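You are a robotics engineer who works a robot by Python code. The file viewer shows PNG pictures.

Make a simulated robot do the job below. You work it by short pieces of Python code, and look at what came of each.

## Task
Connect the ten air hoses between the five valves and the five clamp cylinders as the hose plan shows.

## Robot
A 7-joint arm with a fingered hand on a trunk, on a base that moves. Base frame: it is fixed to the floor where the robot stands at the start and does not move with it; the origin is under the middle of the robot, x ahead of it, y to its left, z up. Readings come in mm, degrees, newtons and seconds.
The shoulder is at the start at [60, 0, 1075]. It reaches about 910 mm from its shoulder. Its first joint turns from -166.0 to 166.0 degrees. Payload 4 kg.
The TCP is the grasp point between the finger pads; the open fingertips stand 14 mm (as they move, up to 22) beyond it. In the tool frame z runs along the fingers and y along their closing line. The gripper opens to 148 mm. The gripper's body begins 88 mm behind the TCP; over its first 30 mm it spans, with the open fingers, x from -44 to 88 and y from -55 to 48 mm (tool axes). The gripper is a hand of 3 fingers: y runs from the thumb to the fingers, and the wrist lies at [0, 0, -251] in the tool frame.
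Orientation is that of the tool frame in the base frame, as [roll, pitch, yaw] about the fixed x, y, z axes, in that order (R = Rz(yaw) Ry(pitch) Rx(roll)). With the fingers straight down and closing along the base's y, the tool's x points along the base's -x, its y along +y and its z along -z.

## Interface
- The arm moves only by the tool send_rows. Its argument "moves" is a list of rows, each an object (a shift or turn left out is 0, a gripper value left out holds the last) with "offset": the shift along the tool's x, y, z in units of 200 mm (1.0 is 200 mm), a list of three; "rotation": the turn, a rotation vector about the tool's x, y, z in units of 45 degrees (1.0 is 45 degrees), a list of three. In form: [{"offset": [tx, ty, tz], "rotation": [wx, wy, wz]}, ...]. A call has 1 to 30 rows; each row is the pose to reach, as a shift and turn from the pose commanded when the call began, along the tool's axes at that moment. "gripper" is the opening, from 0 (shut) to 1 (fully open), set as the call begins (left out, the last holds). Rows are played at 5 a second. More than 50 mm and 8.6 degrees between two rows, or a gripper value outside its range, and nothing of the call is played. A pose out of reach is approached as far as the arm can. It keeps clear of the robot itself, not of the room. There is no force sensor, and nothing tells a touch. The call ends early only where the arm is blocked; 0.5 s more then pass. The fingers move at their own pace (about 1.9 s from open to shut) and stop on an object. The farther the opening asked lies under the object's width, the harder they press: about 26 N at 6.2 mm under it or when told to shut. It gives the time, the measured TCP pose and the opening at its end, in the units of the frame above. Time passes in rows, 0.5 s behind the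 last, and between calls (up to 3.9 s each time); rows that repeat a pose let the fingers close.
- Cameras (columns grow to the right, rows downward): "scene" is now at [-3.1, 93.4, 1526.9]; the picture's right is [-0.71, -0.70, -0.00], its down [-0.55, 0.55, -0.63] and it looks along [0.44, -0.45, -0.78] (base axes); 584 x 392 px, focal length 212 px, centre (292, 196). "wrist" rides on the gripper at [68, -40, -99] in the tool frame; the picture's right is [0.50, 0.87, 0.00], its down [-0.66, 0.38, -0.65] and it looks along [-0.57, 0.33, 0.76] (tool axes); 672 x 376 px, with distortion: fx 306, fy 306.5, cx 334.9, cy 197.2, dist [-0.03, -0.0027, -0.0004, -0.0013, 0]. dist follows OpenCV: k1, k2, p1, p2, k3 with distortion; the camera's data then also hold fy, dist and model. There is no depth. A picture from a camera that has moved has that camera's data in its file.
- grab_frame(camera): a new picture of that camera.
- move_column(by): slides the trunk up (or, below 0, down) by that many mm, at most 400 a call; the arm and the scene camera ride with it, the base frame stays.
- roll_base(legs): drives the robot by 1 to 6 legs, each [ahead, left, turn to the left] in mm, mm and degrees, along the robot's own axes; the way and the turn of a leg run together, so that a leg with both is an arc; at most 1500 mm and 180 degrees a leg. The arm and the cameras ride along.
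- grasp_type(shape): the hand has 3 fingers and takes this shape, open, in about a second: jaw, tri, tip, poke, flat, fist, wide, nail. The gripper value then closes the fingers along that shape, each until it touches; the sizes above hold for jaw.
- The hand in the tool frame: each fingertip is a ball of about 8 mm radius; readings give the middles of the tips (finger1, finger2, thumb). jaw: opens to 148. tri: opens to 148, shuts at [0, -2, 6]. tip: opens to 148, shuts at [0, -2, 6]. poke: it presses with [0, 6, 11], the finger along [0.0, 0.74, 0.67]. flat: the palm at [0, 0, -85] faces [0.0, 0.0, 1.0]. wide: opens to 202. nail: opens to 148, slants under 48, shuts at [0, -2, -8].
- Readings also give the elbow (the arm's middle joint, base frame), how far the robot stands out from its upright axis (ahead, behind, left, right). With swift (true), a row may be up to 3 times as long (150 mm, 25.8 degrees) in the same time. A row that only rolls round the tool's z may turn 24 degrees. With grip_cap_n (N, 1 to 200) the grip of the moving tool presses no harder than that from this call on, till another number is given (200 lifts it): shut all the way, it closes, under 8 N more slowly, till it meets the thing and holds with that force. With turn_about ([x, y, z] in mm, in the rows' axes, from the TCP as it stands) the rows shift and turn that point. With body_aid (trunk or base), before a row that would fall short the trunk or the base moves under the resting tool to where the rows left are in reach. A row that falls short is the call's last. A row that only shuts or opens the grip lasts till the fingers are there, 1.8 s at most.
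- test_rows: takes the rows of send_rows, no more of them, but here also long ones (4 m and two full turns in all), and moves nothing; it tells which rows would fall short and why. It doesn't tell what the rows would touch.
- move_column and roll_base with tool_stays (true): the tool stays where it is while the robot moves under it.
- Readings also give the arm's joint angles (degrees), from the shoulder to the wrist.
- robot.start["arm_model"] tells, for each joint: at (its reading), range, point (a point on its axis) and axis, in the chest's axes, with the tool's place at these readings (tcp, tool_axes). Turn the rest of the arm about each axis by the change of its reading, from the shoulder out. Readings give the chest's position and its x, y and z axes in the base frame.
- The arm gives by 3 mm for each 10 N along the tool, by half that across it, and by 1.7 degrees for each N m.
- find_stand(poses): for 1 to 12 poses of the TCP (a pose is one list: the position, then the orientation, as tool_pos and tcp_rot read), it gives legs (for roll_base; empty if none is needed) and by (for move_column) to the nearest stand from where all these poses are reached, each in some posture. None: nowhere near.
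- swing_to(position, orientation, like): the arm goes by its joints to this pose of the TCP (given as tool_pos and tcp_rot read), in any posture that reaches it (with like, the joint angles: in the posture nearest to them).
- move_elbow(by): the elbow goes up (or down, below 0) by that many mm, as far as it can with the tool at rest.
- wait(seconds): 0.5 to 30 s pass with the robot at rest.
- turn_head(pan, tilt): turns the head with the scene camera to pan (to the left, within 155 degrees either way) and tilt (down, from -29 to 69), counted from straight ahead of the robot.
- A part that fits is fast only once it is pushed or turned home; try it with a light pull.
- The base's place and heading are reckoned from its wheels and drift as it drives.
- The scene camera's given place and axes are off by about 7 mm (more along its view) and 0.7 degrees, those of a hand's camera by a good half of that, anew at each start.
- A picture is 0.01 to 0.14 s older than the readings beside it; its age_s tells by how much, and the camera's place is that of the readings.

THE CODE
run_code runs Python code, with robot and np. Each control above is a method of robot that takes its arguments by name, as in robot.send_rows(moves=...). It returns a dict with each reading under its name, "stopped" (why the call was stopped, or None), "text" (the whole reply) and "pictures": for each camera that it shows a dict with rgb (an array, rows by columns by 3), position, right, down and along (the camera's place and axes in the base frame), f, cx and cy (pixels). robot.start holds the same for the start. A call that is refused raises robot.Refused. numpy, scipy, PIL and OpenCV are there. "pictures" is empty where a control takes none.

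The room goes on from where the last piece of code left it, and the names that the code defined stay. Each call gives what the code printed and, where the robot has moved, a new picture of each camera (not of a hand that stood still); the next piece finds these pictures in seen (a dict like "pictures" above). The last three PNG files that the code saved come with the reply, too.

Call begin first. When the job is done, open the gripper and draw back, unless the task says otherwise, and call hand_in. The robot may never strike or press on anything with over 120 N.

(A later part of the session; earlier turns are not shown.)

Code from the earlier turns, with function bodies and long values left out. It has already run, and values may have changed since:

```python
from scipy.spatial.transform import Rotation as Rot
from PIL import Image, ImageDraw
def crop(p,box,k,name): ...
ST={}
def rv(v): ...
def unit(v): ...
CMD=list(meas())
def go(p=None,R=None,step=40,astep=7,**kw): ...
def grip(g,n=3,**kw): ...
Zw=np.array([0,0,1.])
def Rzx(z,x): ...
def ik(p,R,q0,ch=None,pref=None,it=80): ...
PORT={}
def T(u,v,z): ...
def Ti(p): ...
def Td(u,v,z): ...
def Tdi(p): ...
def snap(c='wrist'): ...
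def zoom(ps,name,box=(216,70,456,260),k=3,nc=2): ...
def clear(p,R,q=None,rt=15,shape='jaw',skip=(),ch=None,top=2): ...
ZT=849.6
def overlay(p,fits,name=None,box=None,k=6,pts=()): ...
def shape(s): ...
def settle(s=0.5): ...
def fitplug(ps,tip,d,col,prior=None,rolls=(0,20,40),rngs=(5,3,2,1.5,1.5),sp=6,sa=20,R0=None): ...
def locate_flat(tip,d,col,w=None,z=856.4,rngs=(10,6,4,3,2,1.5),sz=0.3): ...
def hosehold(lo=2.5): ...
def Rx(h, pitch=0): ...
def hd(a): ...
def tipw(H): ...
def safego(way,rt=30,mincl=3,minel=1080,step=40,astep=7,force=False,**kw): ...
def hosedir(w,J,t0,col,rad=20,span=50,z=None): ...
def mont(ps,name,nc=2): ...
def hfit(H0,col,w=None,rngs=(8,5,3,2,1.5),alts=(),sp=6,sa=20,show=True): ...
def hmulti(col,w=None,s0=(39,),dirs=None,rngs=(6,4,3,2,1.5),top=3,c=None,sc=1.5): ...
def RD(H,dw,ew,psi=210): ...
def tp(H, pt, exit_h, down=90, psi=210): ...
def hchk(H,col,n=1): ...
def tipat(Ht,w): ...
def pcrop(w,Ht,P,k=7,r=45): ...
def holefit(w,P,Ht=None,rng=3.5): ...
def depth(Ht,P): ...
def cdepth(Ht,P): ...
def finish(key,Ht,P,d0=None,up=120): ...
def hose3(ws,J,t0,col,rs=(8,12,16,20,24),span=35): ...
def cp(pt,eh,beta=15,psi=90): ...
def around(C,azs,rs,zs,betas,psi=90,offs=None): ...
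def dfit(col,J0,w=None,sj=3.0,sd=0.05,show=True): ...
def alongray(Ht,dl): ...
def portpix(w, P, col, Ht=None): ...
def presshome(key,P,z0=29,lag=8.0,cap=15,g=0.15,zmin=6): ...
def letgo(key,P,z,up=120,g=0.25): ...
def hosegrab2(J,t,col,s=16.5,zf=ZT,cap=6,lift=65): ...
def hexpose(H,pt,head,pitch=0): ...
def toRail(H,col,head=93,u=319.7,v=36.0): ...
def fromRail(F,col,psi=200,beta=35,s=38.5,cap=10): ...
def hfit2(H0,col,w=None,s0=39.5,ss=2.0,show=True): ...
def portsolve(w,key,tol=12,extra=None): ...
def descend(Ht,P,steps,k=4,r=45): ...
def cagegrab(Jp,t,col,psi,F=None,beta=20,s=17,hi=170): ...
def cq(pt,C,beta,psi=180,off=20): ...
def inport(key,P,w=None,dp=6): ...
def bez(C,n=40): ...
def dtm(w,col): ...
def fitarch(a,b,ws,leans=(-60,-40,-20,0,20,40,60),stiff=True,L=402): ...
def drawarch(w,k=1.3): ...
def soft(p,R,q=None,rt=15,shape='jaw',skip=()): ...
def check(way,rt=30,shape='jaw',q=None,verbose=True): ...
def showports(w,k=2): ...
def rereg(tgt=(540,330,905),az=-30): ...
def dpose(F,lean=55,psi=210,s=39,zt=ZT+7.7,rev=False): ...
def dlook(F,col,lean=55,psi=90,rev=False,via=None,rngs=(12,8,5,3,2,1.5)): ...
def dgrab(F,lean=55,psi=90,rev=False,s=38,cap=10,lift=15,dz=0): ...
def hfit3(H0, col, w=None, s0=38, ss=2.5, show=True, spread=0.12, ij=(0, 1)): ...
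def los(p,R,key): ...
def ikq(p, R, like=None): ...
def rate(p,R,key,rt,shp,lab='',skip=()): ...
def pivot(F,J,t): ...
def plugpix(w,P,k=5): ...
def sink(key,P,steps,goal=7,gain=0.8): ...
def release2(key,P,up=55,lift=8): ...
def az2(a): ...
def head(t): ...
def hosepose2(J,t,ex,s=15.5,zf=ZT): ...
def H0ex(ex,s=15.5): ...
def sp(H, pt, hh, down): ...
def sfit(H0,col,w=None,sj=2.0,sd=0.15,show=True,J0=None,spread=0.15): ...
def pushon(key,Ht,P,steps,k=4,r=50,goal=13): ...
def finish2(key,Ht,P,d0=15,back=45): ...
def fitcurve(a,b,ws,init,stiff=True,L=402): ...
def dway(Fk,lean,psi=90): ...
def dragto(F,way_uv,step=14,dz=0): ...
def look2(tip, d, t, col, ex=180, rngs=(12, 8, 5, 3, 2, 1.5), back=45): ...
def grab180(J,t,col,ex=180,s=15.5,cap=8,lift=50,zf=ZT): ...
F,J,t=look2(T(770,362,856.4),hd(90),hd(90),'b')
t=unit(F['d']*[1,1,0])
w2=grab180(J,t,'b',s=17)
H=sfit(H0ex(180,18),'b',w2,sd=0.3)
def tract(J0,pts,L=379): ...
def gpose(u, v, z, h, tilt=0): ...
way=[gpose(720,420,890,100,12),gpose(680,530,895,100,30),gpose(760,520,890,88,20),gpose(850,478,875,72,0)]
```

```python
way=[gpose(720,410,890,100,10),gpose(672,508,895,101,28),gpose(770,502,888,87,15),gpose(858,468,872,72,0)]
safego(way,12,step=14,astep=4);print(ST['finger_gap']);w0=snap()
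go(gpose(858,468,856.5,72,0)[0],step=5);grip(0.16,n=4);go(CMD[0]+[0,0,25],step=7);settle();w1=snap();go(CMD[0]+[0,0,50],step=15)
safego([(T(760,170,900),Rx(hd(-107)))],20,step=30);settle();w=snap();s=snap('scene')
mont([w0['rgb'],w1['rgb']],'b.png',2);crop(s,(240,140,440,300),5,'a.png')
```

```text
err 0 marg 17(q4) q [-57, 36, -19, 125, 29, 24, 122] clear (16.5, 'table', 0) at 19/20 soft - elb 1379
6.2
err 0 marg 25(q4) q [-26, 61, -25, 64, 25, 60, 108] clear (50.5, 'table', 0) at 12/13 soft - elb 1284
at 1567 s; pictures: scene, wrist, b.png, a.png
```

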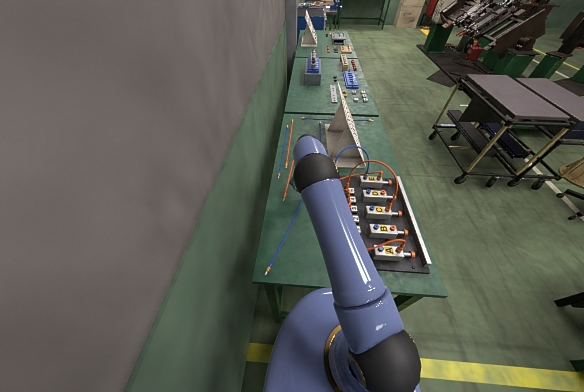

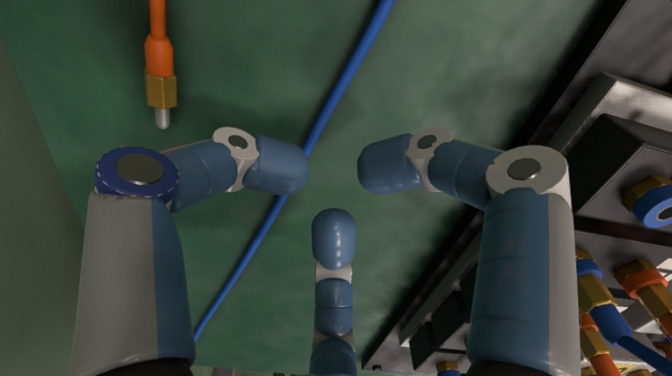

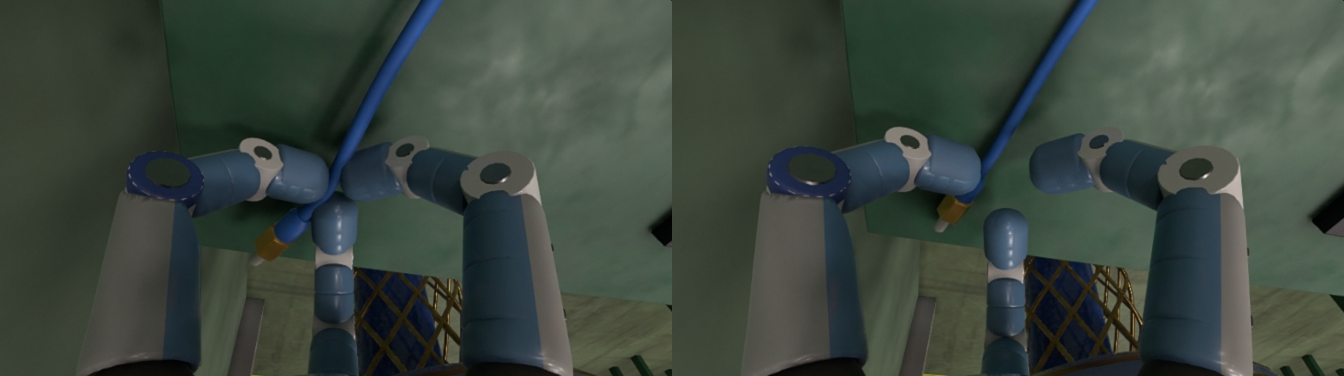

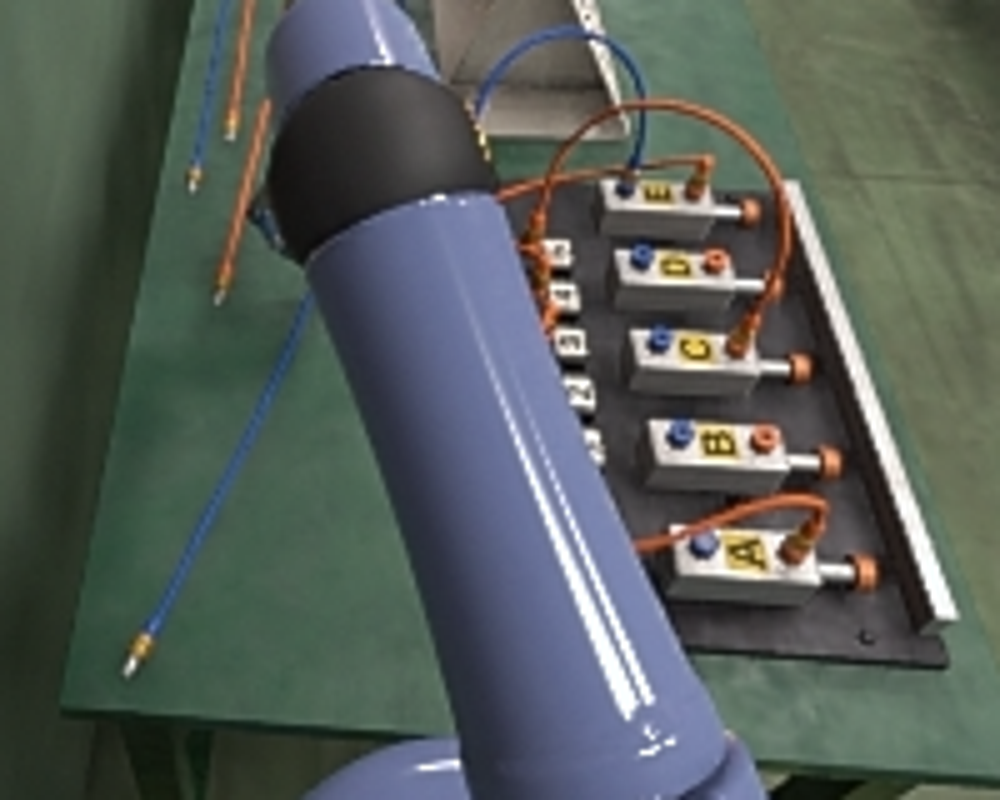

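```python
safego([(T(748,122,890),Rx(hd(-107)))],20,step=20);settle();w=snap()
def findplug(w,J,col,t,z=856.3,angs=(-80,-55,-30,0,30,55,80)):
    best=None
    for a in angs:
        d=hd(head(t)+a)
        try: F=fitplug([w],J+46*d,d,col,prior=lambda t,dd:[(t[2]-20*dd[2]-z)/0.8,dd[2]/0.03],rngs=(12,8,5,3,2,1.5),sp=15,sa=25)
        except Exception as e: F=None
        if F and (best is None or F['score']>best['score']): best=F
    F=best;F['w']=w;J=F['tip']-46*F['d'];t=hosedir(w,J,t,col);F['img']=overlay(w,[F],k=4,pts=[J,J-20*t]);print('plug',Ti(F['tip']),Tdi(F['d']*100),'score',F['score'],'J',Ti(J),'t',Tdi(t*100));return F,J,t
F,J,t=findplug(w,T(745,103,856.3),'b',hd(-107));Image.fromarray(F['img']).save('a.png')
```

```text
err 0 marg 40(q4) q [-20, 72, -24, 42, 25, 70, 110] clear (40.5, 'table', 0) at 2/3 soft - elb 1221
hose dir change 4.5 width 16
plug [739.1  59.3 855.4] [-19.9 -98.   -0.2] score 114.5 J [748.2 104.4 855.5] t [-21.6 -97.6   0. ]
at 1568 s; pictures: scene, wrist, a.png
```

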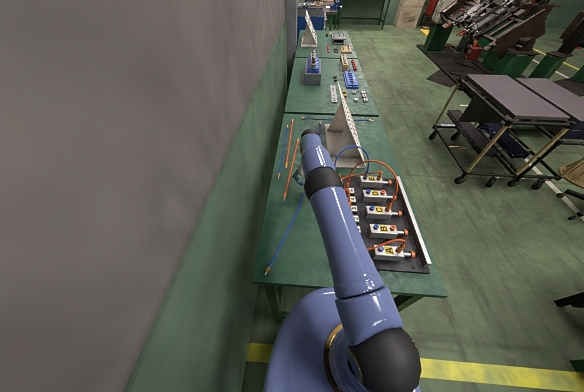

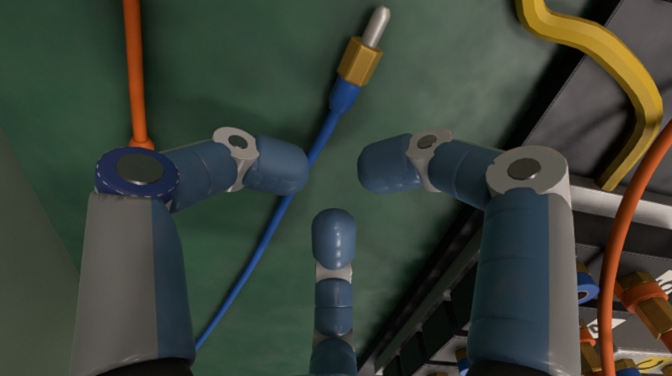

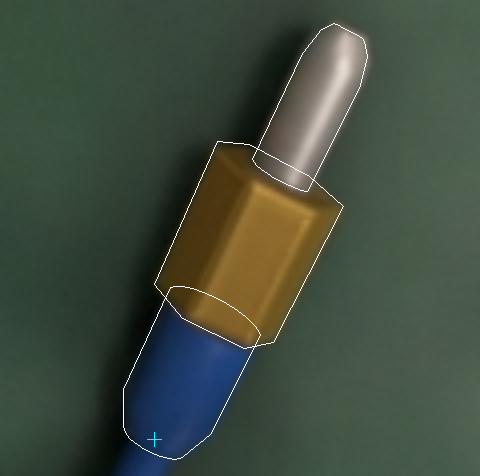

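```python
def fpose(H,Jpt,hx,el,hh,he):
    # J at Jpt; hose leaves grip toward heading hx, elevation el; hand lies toward heading hh, elevation he
    e=np.radians(el);dw=-(np.cos(e)*hd(hx)+np.sin(e)*Zw);e=np.radians(he);zw=-(np.cos(e)*hd(hh)+np.sin(e)*Zw);zw=unit(zw-dw*(zw@dw))
    d=H['d'];z=unit(np.array([0,0,1.])-d*d[2]);R=np.stack([dw,zw,np.cross(dw,zw)],1)@np.stack([d,z,np.cross(d,z)],1).T
    return (T(*Jpt)-R@(H['tip']-46*d),R)
Hh=dict(tip=np.array([-63,-12,-4.6]),d=unit([-98.4,-17,1]))
c,R=hosepose2(J,t,180,s=14.5)
rot=[(c+[0,0,60]+Td(10,60,0),Rx(hd(a))) for a in (-90,-30,30,head(t)+180)]
carry=[(c+[0,0,4],R),(c+[0,0,80],R),fpose(Hh,(735,175,985),68,15,-30,65),fpose(Hh,(700,235,1010),55,40,-35,40),fpose(Hh,(655,280,1020),42,70,-20,15),fpose(Hh,(622,295,1000),40,90,-10,0),fpose(Hh,(622,295,946),40,90,-10,0)]
check(rot,20,'nail');e=check(rot+carry,12,'nail');print(clear(*carry[-1],e[4],12,'nail',top=4),soft(*carry[-1],e[4],12,'nail'))
```

```text
err 0 marg 48(q4) q [-7, 57, 14, 66, -14, 58, -56] clear (45.2, 'table', 0) at 0/39 soft - elb 1245
err 106 marg 1(q6) q [-58, 94, -63, 69, -6, 89, -163] clear (3.2, 'table', 0) at 42/81 soft (29, 'Ao3o', 15) elb 1086
[(19.0, '2b', 15), (19.3, 'valves', 19), (22.7, '1b', 17), (29.1, 'wall', 47)] [(29, 'Ao3o', 15), (39, 'Eb4b', 31), (70, 'Eo4o', 30)]
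at 1568 s; pictures: none, as the robot has not moved
```

```python
def diag(way,q=None):
    q=np.array(ST['joint angles'],float) if q is None else q;prev=(CMD[0].copy(),CMD[1].copy())
    for p,R in way:
        n=max(2,int(np.linalg.norm(p-prev[0])/20),int(np.degrees(Rot.from_matrix(prev[1].T@R).magnitude())/5));rr=Rot.from_matrix(prev[1].T@R).as_rotvec();E=0
        for f_ in np.linspace(0,1,n+1)[1:]:
            q,e,a=ik(prev[0]+(p-prev[0])*f_,prev[1]@Rot.from_rotvec(rr*f_).as_matrix(),q,None,it=25);E=max(E,e,a)
        prev=(p,R);print(Ti(p).round(),'wr',Ti(p-251*R[:,2]).round(),q.round().astype(int).tolist(),'err %.0f'%E,clear(p,R,q,12,'nail',top=1)[0],soft(p,R,q,12,'nail')[0])
    return q
carry=[(c+[0,0,4],R),(c+[0,0,80],R),fpose(Hh,(725,200,985),65,15,0,80),fpose(Hh,(680,265,1010),52,40,0,50),fpose(Hh,(645,290,1020),42,70,0,22),fpose(Hh,(622,295,1000),40,90,5,0),fpose(Hh,(622,295,946),40,90,5,0)]
q=diag(rot+carry)
```

```text
[765. 178. 909.] wr [ 765.  178. 1160.] [-26, 58, -22, 66, 21, 59, 93] err 0 (59.2, 'table', 0) (73, 'Eb4b', 36)
[765. 178. 909.] wr [ 765.  178. 1160.] [-19, 57, -9, 66, 9, 58, 39] err 0 (59.2, 'table', 0) (71, 'Eb4b', 22)
[765. 178. 909.] wr [ 765.  178. 1160.] [-13, 56, 4, 66, -4, 57, -14] err 0 (59.2, 'table', 0) (73, 'Eb4b', 36)
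[765. 178. 909.] wr [ 765.  178. 1160.] [-7, 57, 14, 66, -14, 58, -56] err 0 (59.2, 'table', 0) (73, 'Eb4b', 36)
[755. 118. 853.] wr [ 755.  118. 1104.] [-8, 76, 13, 37, -14, 68, -61] err 0 (3.2, 'table', 0) (65, 'Eb4b', 36)
[755. 118. 929.] wr [ 755.  118. 1180.] [-8, 69, 14, 37, -13, 74, -61] err 0 (77.2, 'supply', 27) (57, 'Eb4b', 34)
[733. 217. 985.] wr [ 745.  143. 1224.] [-6, 58, 15, 52, -11, 88, -59] err 0 (82.9, '4b', 27) (65, 'Eb4b', 31)
[ 687.  280. 1019.] wr [ 799.   83. 1126.] [-17, 85, -11, 10, -12, 114, -81] err 103 (84.3, '4b', 19) (65, 'Eb4b', 36)
[ 645.  296. 1038.] wr [887. 255. 985.] [-61, 96, -69, 68, -13, 96, -154] err 116 (20.7, 'wall', 47) (79, 'Eb4b', 31)
[ 617.  296. 1018.] wr [ 867.  318. 1021.] [-70, 85, -64, 91, -15, 69, -162] err 0 (-10.3, 'wall', 47) (71, 'Ao3o', 19)
[617. 296. 964.] wr [867. 318. 967.] [-68, 91, -61, 86, -12, 70, -159] err 0 (-5.1, 'wall', 47) (26, 'Ao3o', 15)
at 1568 s; pictures: none, as the robot has not moved
```

```python
carry=[(c+[0,0,4],R),(c+[0,0,80],R),fpose(Hh,(720,200,985),78,8,0,75),fpose(Hh,(670,270,1000),84,22,0,45),fpose(Hh,(635,295,1010),88,55,0,18),fpose(Hh,(622,295,1000),90,90,0,0),fpose(Hh,(622,295,946),90,90,0,0)]
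q=diag(rot+carry)
```

```text
[765. 178. 909.] wr [ 765.  178. 1160.] [-26, 58, -22, 66, 21, 59, 93] err 0 (59.2, 'table', 0) (73, 'Eb4b', 36)
[765. 178. 909.] wr [ 765.  178. 1160.] [-19, 57, -9, 66, 9, 58, 39] err 0 (59.2, 'table', 0) (71, 'Eb4b', 22)
[765. 178. 909.] wr [ 765.  178. 1160.] [-13, 56, 4, 66, -4, 57, -14] err 0 (59.2, 'table', 0) (73, 'Eb4b', 36)
[765. 178. 909.] wr [ 765.  178. 1160.] [-7, 57, 14, 66, -14, 58, -56] err 0 (59.2, 'table', 0) (73, 'Eb4b', 36)
[755. 118. 853.] wr [ 755.  118. 1104.] [-8, 76, 13, 37, -14, 68, -61] err 0 (3.2, 'table', 0) (65, 'Eb4b', 36)
[755. 118. 929.] wr [ 755.  118. 1180.] [-8, 69, 14, 37, -13, 74, -61] err 0 (77.2, 'supply', 27) (57, 'Eb4b', 34)
[724. 218. 982.] wr [ 780.  174. 1223.] [-10, 53, 12, 62, -19, 81, -65] err 0 (77.6, '4b', 27) (61, 'Eb4b', 31)
[ 669.  289. 1003.] wr [ 849.  209. 1159.] [-21, 56, 5, 67, -36, 99, -71] err 0 (78.4, 'wall', 39) (94, 'Eb4b', 15)
[ 630.  307. 1024.] wr [ 877.  268. 1048.] [-27, 62, 1, 78, -57, 109, -97] err 0 (49.9, 'wall', 39) (82, 'Ao3o', 17)
[ 617.  296. 1018.] wr [ 868.  296. 1021.] [-26, 62, 5, 85, -68, 107, -128] err 0 (59.3, 'wall', 39) (66, 'Eb4b', 31)
[617. 296. 964.] wr [868. 296. 967.] [-26, 70, 4, 81, -67, 106, -125] err 0 (16.4, 'valves', 19) (27, 'Ao3o', 15)
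at 1568 s; pictures: none, as the robot has not moved
```

```python
safego(rot,20,step=25,astep=8)
safego([(c+[0,0,30]+Td(8,32,0),R)],20,step=20);settle();w=snap()
safego([(c+[0,0,26]+Td(-12,-45,0),R)],20,step=20,force=False) if check([(c+[0,0,26]+Td(-5,-22,0),R)],20,'nail')[0]<0 else None
w2=grab180(J,t,'b',s=15,lift=70)
```

```text
err 0 marg 48(q4) q [-7, 57, 14, 66, -14, 58, -56] clear (45.2, 'table', 0) at 0/39 soft - elb 1245
err 0 marg 53(q2) q [-7, 65, 14, 55, -15, 61, -57] clear (29.2, 'table', 0) at 1/2 soft - elb 1256
err 5 marg 16(q4) q [-9, 83, 14, 18, -15, 79, -64] clear (25.2, 'table', 0) at 2/3 soft - elb 1152
err 0 marg 36(q4) q [-8, 75, 14, 38, -15, 69, -60] clear (19.2, 'table', 0) at 1/2 soft - elb 1204
closed 5.7 [[8.2, 5.4, -8.1], [-6.4, 4.2, -7.8], [-0.2, -12.7, -7.3]]
gap 4.7 [[8.2, 5.4, -8.1], [-5.5, 3.1, -9.6], [-0.2, -12.7, -7.3]]
at 1583 s; pictures: scene, wrist, a.png
```

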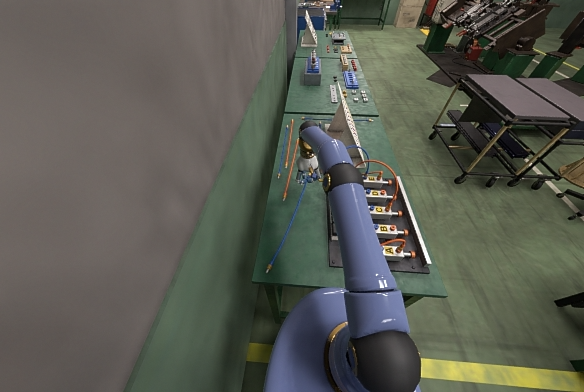

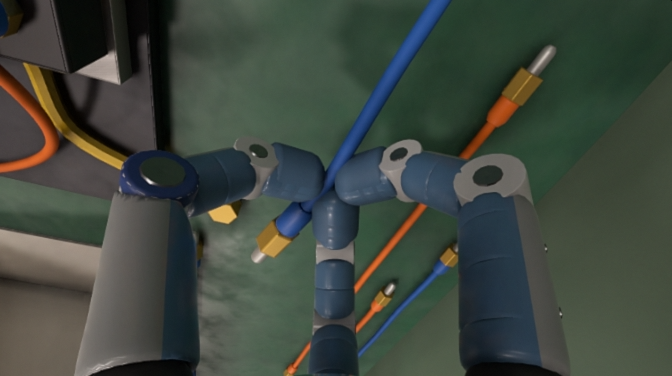

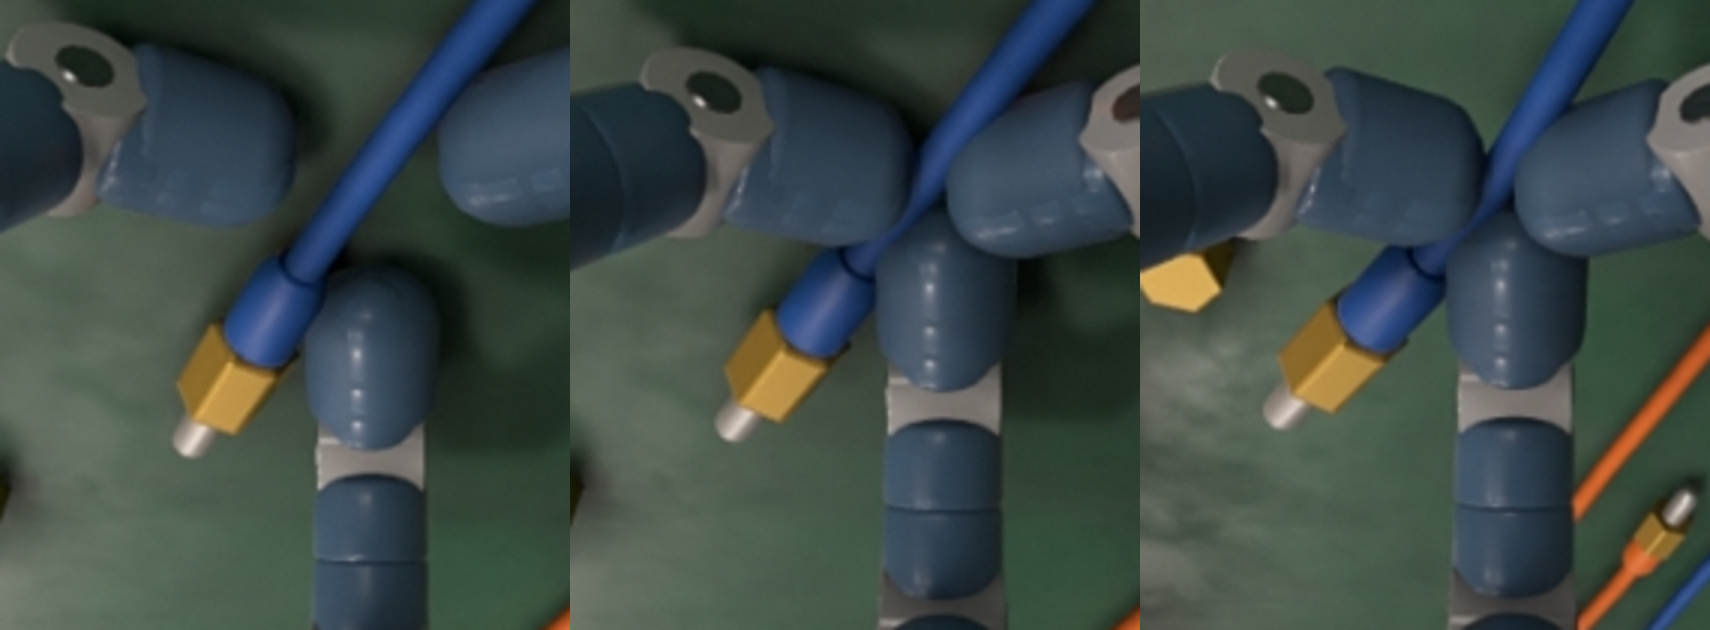

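```python
H=sfit(H0ex(180,16),'b',w2,sd=0.3);grip(0,n=2,grip_cap_n=14)
safego([fpose(H,(720,200,985),78,8,0,75),fpose(H,(670,270,1000),84,22,0,45)],12,step=12,astep=4);settle(0.5);H=sfit(H,'b');s1=snap('scene');i1=H['w']['rgb']
safego([fpose(H,(635,295,1010),88,55,0,18),fpose(H,(622,295,1000),90,90,0,0)],12,step=12,astep=4);settle(1);H=sfit(H,'b');s=snap('scene')
Image.fromarray(H['img']).save('b.png');zoom([s1,s],'a.png',(240,140,440,300),4,2);P=portsolve(H['w'],'2b')
```

```text
hold tip [-59.1 -11.9  -5.4] J [-13.6  -5.1  -4.8] d [-98.9 -14.8  -1.4] world [-35.9 -93.3   1.4] score 72.1 83 sd [0.6 0.2 0.5] gap 4.7
err 0 marg 14(q6) q [-21, 58, 5, 64, -35, 101, -71] clear (71.1, '4b', 29) at 2/13 soft - elb 1249
hold tip [-58.2  -6.4  -9.3] J [-12.4  -4.5  -5.9] d [-99.6  -4.1  -7.5] world [  1.8 -91.4 -40.6] score 52.2 61 sd [0.7 0.2 0.5] gap 3.9
err 0 marg 3(q6) q [-28, 65, 2, 84, -68, 109, -120] clear (47.4, '1b', 19) at 17/18 soft - elb 1248
hold tip [-59.4  -9.3  -8.7] J [-13.9  -4.5  -4.5] d [-99.  -10.5  -9.1] world [  1.1  -6.6 -99.8] score 38.6 51 sd [0.7 0.2 0.6] gap 3.9
solve n 4 True d [-4.4 -0.3  0.5] rot [ 0.2  0.1 -0.1] rms 0.1
at 1594 s; pictures: scene, wrist, b.png, a.png
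```

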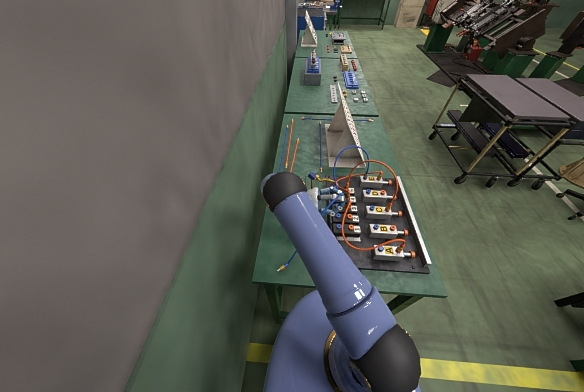

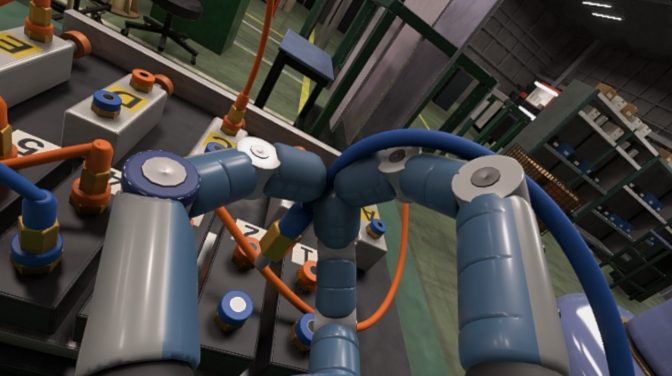

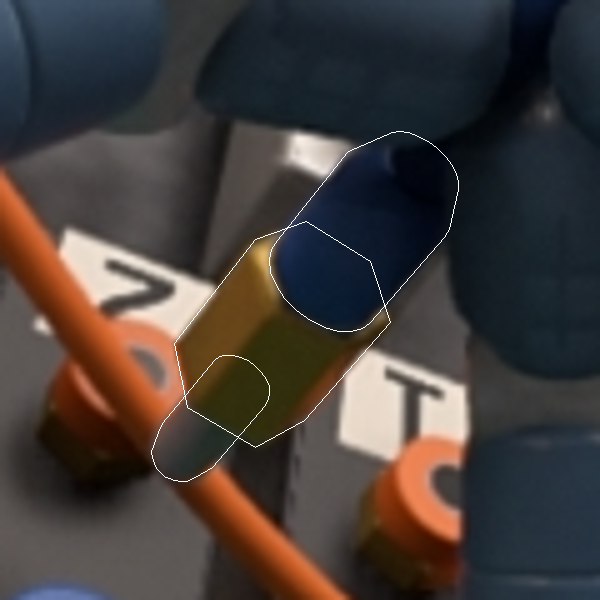

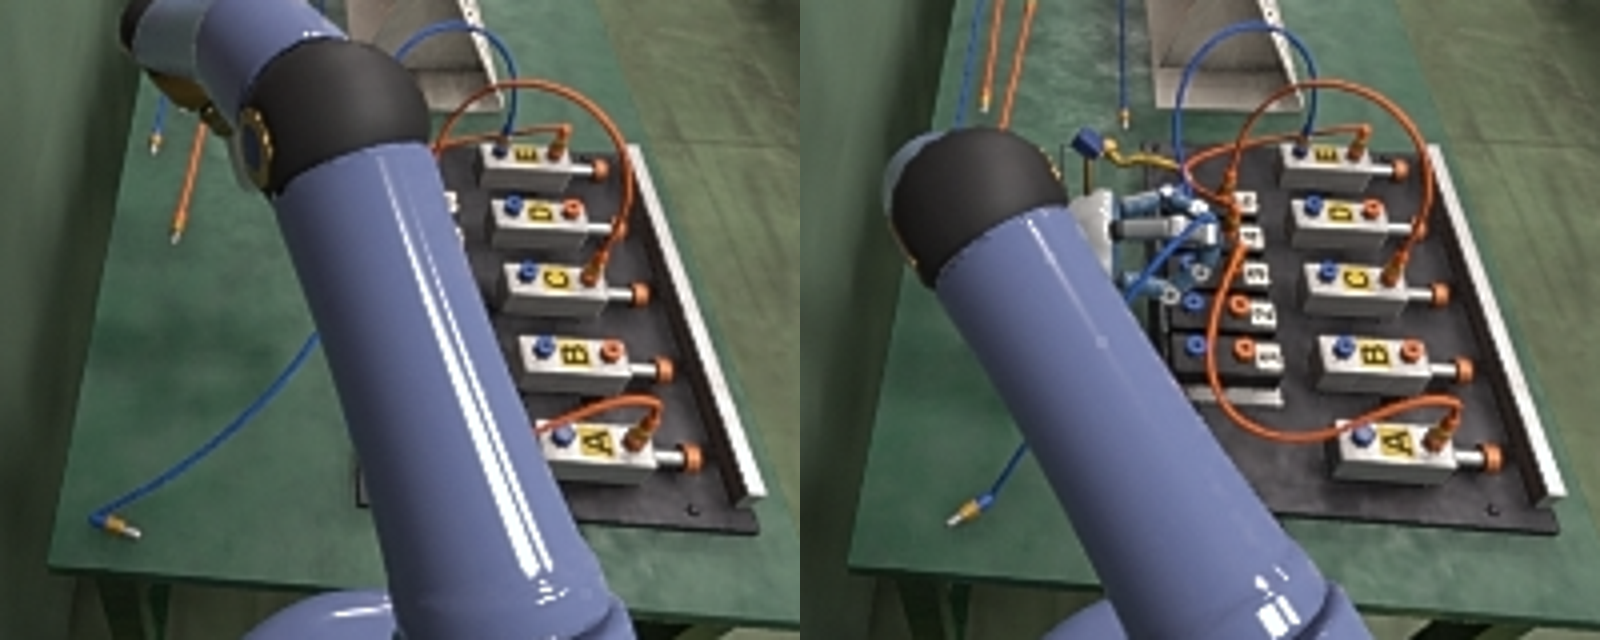

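```python
def approach(key,H,hh,zs=(940,926),col=None,he=0):
    col=col or key[1];P=portsolve(H['w'],key);P=PORT[key] if P is None else P
    for z in zs:
        Pt=Ti(P);safego([fpose(H,(Pt[0],Pt[1],z+46),0,90,hh,0)],12,step=6,astep=2.5,mincl=1,minel=1000);settle(1)
        H=sfit(H,col);Pn=portsolve(H['w'],key);P=P if Pn is None else Pn
    print('tip-P',Tdi(tipw(H)[0]-P))
    Image.fromarray(H['img']).save('b.png');Image.fromarray(overlay(H['w'],[],box=(200,170,340,310),k=5,pts=[P,tipw(H)[0]])).save('a.png');return H,P
H,P=approach('2b',H,8)
```

```text
solve n 4 True d [-4.4 -0.3  0.5] rot [ 0.2  0.1 -0.1] rms 0.1
err 0 marg 17(q6) q [-39, 66, -12, 91, -64, 96, -122] clear (32.9, '1b', 19) at 1/2 soft - elb 1254
hold tip [-60.4 -10.   -6.4] J [-14.8  -4.2  -4.1] d [-99.1 -12.4  -5.1] world [ -4.   -2.4 -99.9] score 41.5 57 sd [0.8 0.2 0.6] gap 3.9
solve n 2 True d [-4.  -0.7  0.3] rot [0.1 0.  0.1] rms 0.0
err 0 marg 20(q6) q [-38, 66, -11, 91, -64, 95, -123] clear (24.2, '1b', 19) at 0/1 soft (39, 'Ao3o', 18) elb 1253
hold tip [-59.1  -9.9  -7.8] J [-13.4  -4.6  -5.2] d [-99.2 -11.5  -5.7] world [  -0.1    0.7 -100. ] score 43.2 56 sd [0.7 0.2 0.6] gap 3.9
solve n 1 True d [-3.1  0.2  0.2] rot [0. 0. 0.] rms 0.0
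tip-P [-1.2 -1.2 12.2]
at 1599 s; pictures: scene, wrist, b.png, a.png
```

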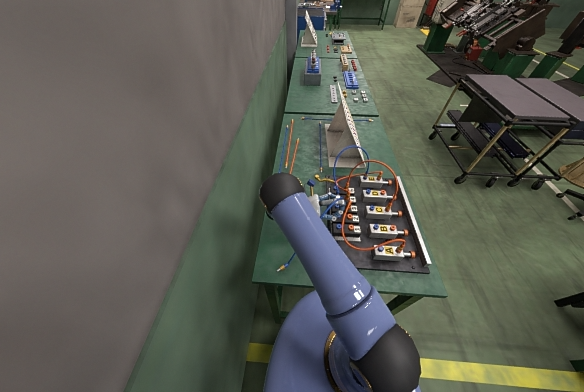

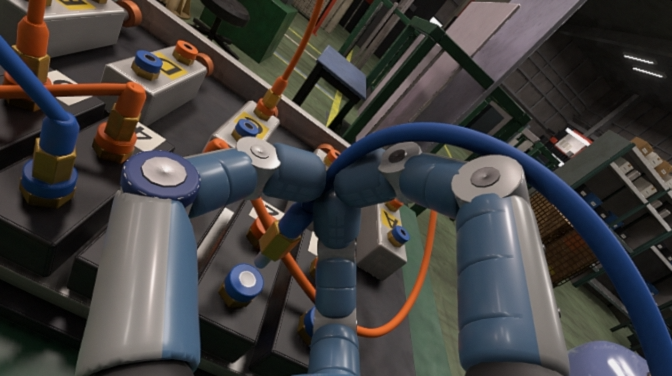

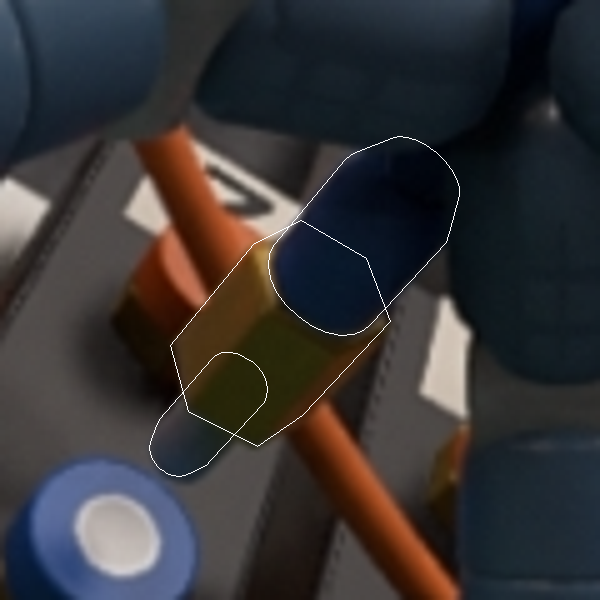

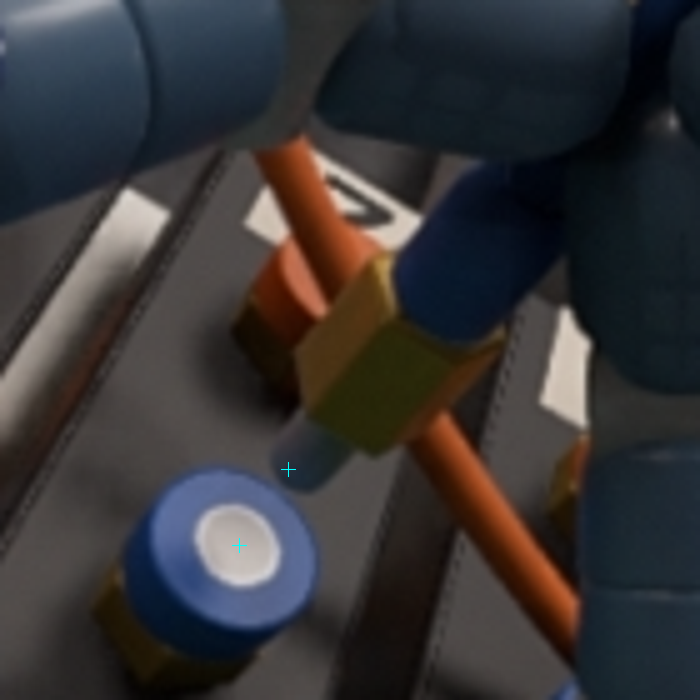

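```python
def enter(key,H,P,Ht=None,col=None,steps=(2.5,2,2,2)):
    col=col or key[1];Ht=Ht or dict(tip=H['tip'],d=H['d'])
    e=P-tipat(Ht,H['w'])[0];go(CMD[0]+[e[0],e[1],e[2]+5.5],step=2);settle(1)
    w=snap();Pn=portsolve(w,key);P=P if Pn is None else Pn;e=P-tipat(Ht,w)[0];print('P-tip',Tdi(e))
    go(CMD[0]+[e[0],e[1],e[2]+3],step=2);settle(1)
    descend(Ht,P,steps,k=5,r=36);return Ht,P
Ht,P=enter('2b',H,P,dict(tip=np.array([-59.6,-9.9,-7.3]),d=H['d']))
```

```text
P-tip [-1.8  0.6 -4.4]
cmd -1.8 meas -2.8 lag [ 1.3 -0.9  1. ] gap 3.9
cmd 0.2 meas -0.7 lag [0.4 1.2 0.9] gap 3.9
cmd 2.2 meas 1.2 lag [ 0.4 -0.5  1. ] gap 3.9
cmd 4.2 meas 3.2 lag [-1.3  0.4  1. ] gap 3.9
at 1605 s; pictures: scene, wrist, a.png
```

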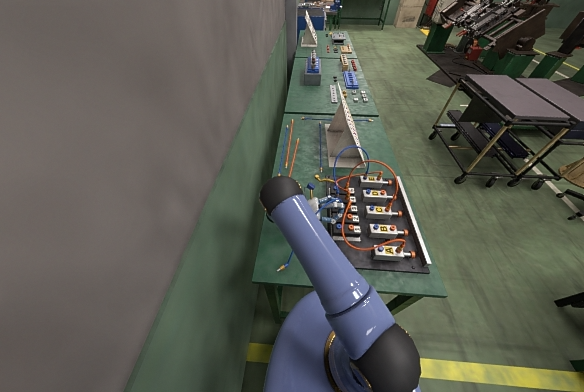

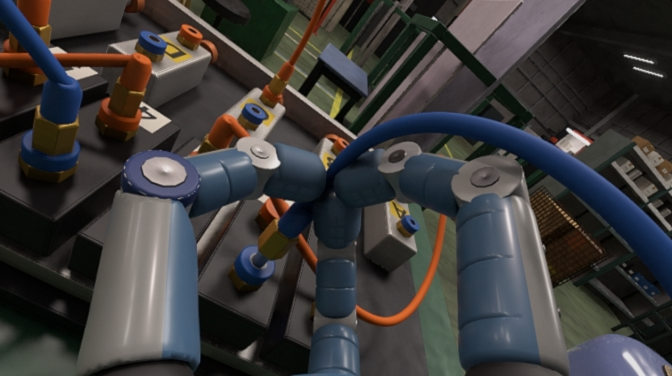

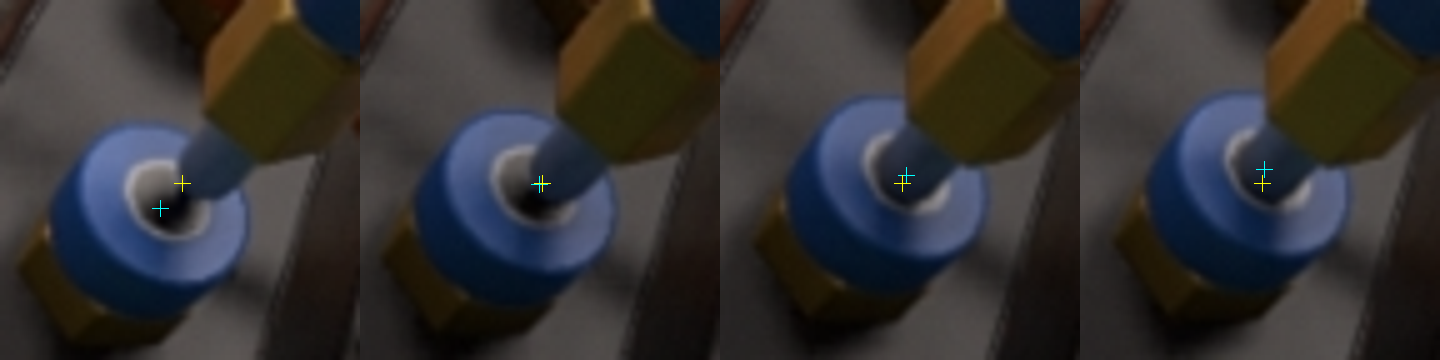

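```python
grip(0,n=2,grip_cap_n=18)
F=pushon('2b',Ht,P,[2,2.5,2.5,2.5])
```

```text
cmd 6.2 meas 4.8 lag [-0.9  0.9  1.4] gap 2.9  depth 3.1 lean(top) [-3.2  0.7] score 46.1 54
cmd 8.7 meas 6.4 lag [-0.1 -0.   2.3] gap 2.9  depth 6.6 lean(top) [-3.5  0.8] score 46.0 56
cmd 11.2 meas 8.2 lag [0.4 0.2 3. ] gap 2.9  depth 7.5 lean(top) [-2.9  0.3] score 53.2 61
cmd 13.7 meas 10.9 lag [-0.3  1.   2.8] gap 3.2  depth 8.1 lean(top) [-3.6  1.1] score 42.1 51
at 1609 s; pictures: scene, wrist, a.png
```

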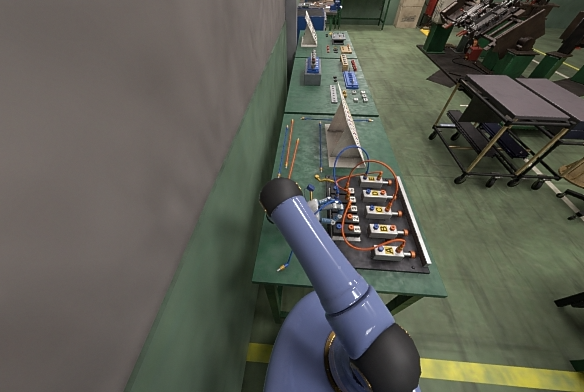

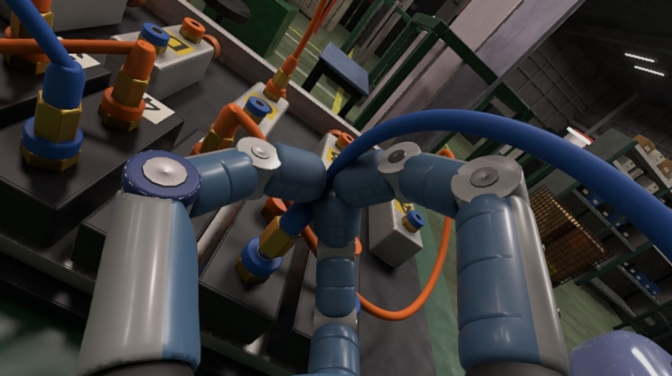

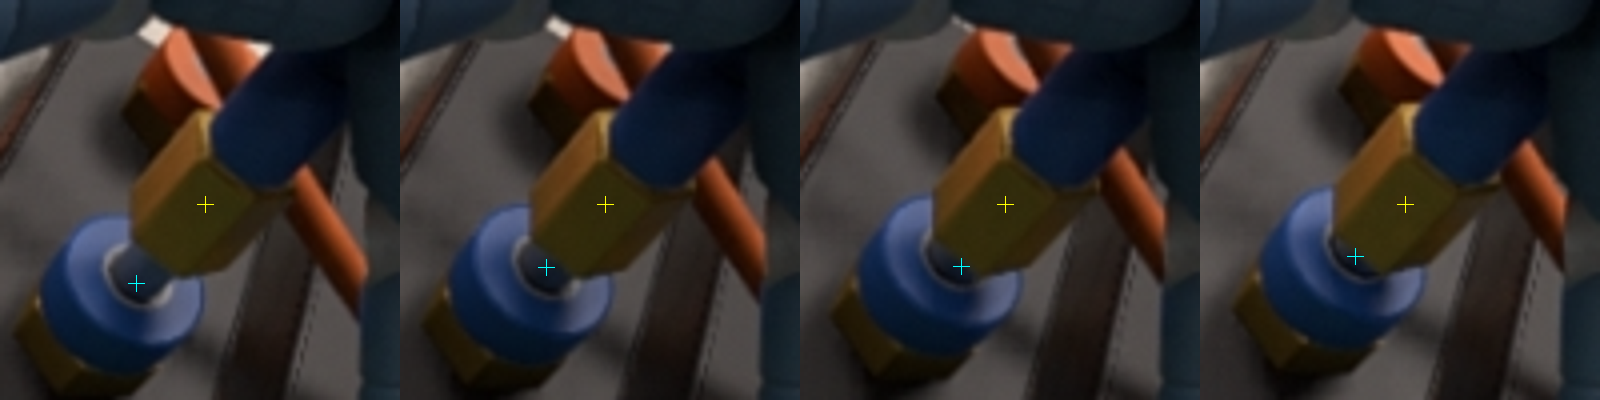

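```python
go(CMD[0]+Td(1.0,-0.3,0),step=1)
F=pushon('2b',Ht,P,[2,2,2,2])
```

```text
cmd 15.7 meas 11.9 lag [-0.5  0.3  3.8] gap 2.9  depth 10.1 lean(top) [-3.9  0.7] score 41.7 49
cmd 17.7 meas 15.3 lag [-0.4  0.3  2.4] gap 2.9  depth 11.5 lean(top) [-2.6 -0.2] score 43.0 50
cmd 19.7 meas 16.0 lag [-0.8  0.4  3.7] gap 2.9  depth 13.8 lean(top) [-1.5  0.2] score 38.7 47
cmd 21.7 meas 18.1 lag [-1.3  0.2  3.6] gap 2.9  depth 15.0 lean(top) [-2.   0.1] score 39.3 46
at 1612 s; pictures: scene, wrist, a.png
```

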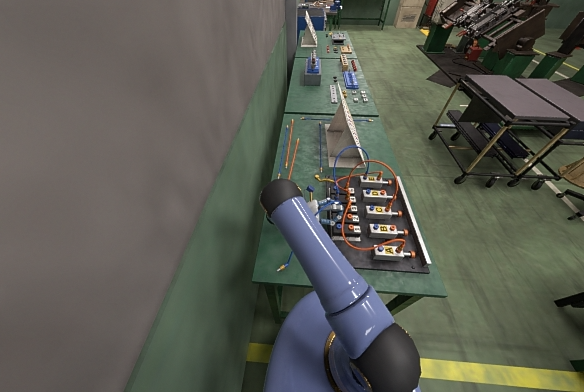

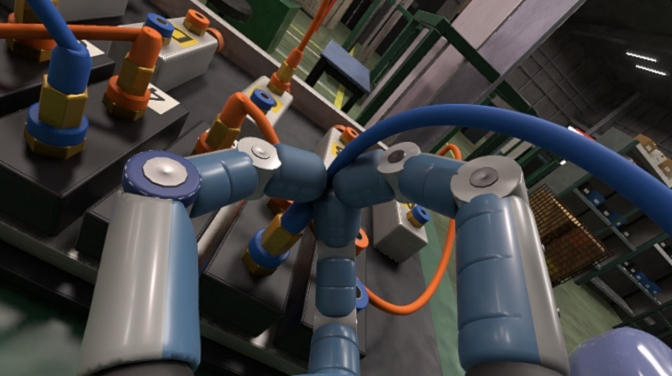

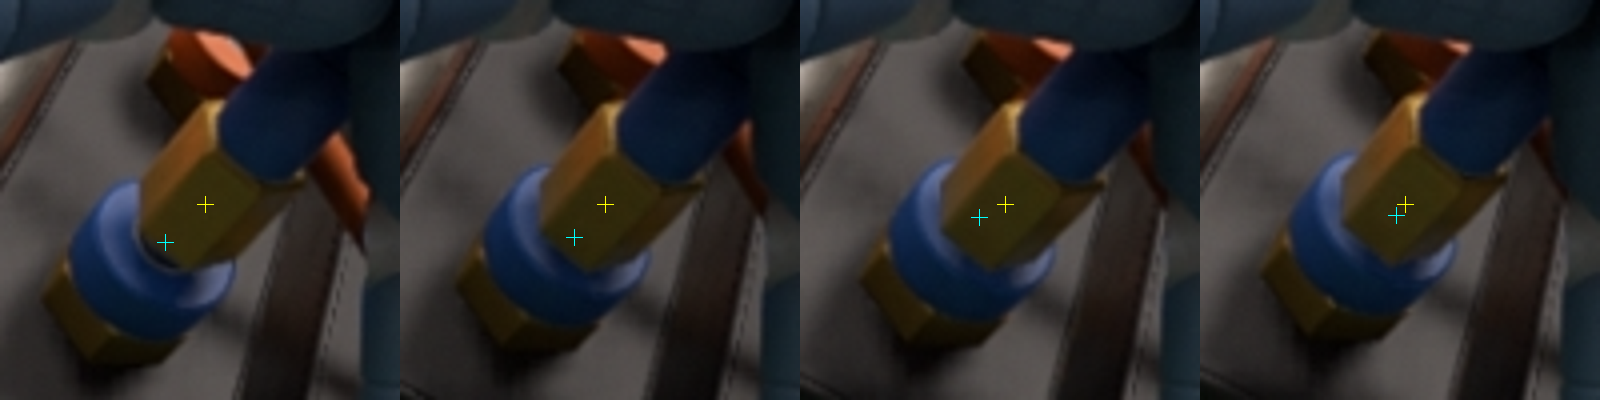

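```python
F=finish2('2b',Ht,P,back=28)
```

```text
pull cmd 15.0 meas 14.5 gap 2.9 depth 14.7 lean(top) [-2.6  0.7] score 43.3 52
pull cmd 10.0 meas 12.2 gap 2.9 depth 15.1 lean(top) [-2.6 -0.2] score 42.1 51
pull cmd 15.0 meas 13.9 gap 2.9 depth 13.9 lean(top) [-2.1 -0.1] score 39.6 46
depth 12.7 lean(top) [ 4.2 -2.1] score 37.0 41
at 1620 s; pictures: scene, wrist, a.png
```

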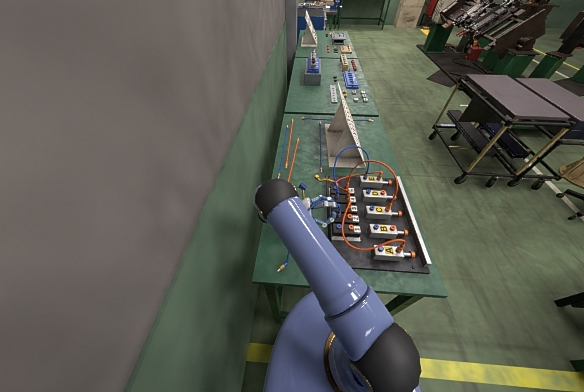

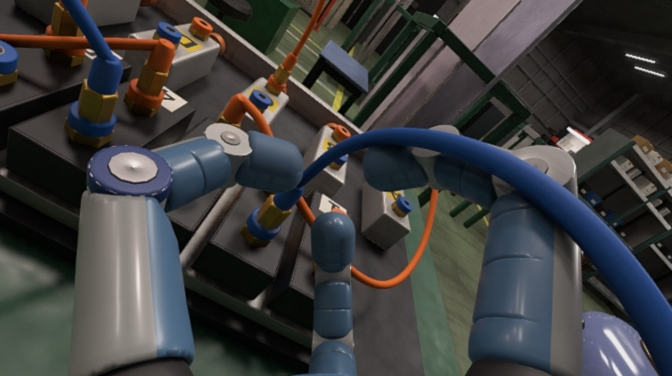

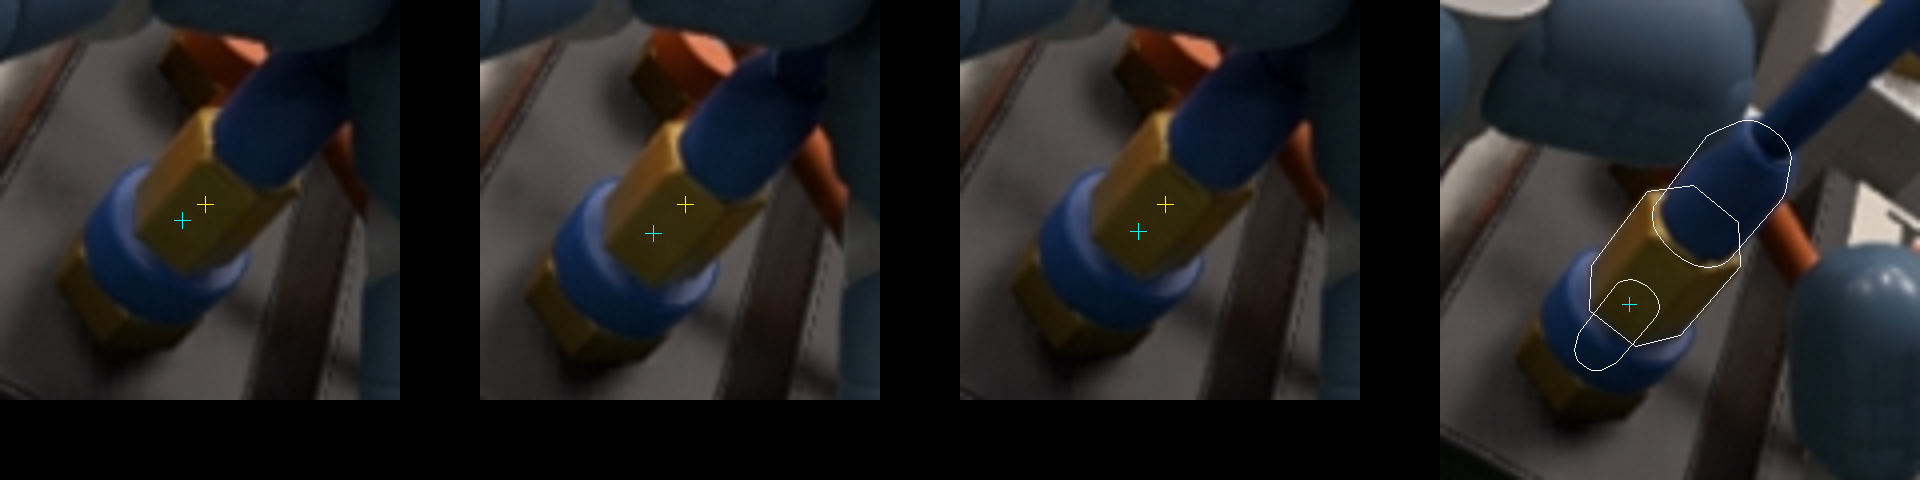

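```python
def Rh(hh,he,roll=0):
    # hand (tool -z) toward heading hh, elevation he; tool x up/away
    e=np.radians(he);z=-(np.cos(e)*hd(hh)+np.sin(e)*Zw);x=-np.sin(e)*hd(hh)+np.cos(e)*Zw;return Rzx(z,x)@rv([0,0,roll])
print(Ti(CMD[0]))
way=[(T(665,262,978),Rh(5,12)),(T(700,235,985),Rh(5,40)),(T(745,235,1000),Rh(0,88))]
safego(way,22,step=12,astep=5,minel=1000);settle();s=snap('scene');crop(s,(240,140,440,300),5,'a.png');print(ST['joint angles'])
```

```text
[643.  301.6 972. ]
err 0 marg 19(q6) q [-1, 40, 21, 83, -18, 61, -153] clear (16.6, 'wall', 39) at 4/20 soft - elb 1242
[-0.8, 40.3, 21.7, 82.7, -18.2, 60.9, -153.2]
at 1625 s; pictures: scene, wrist, a.png
```

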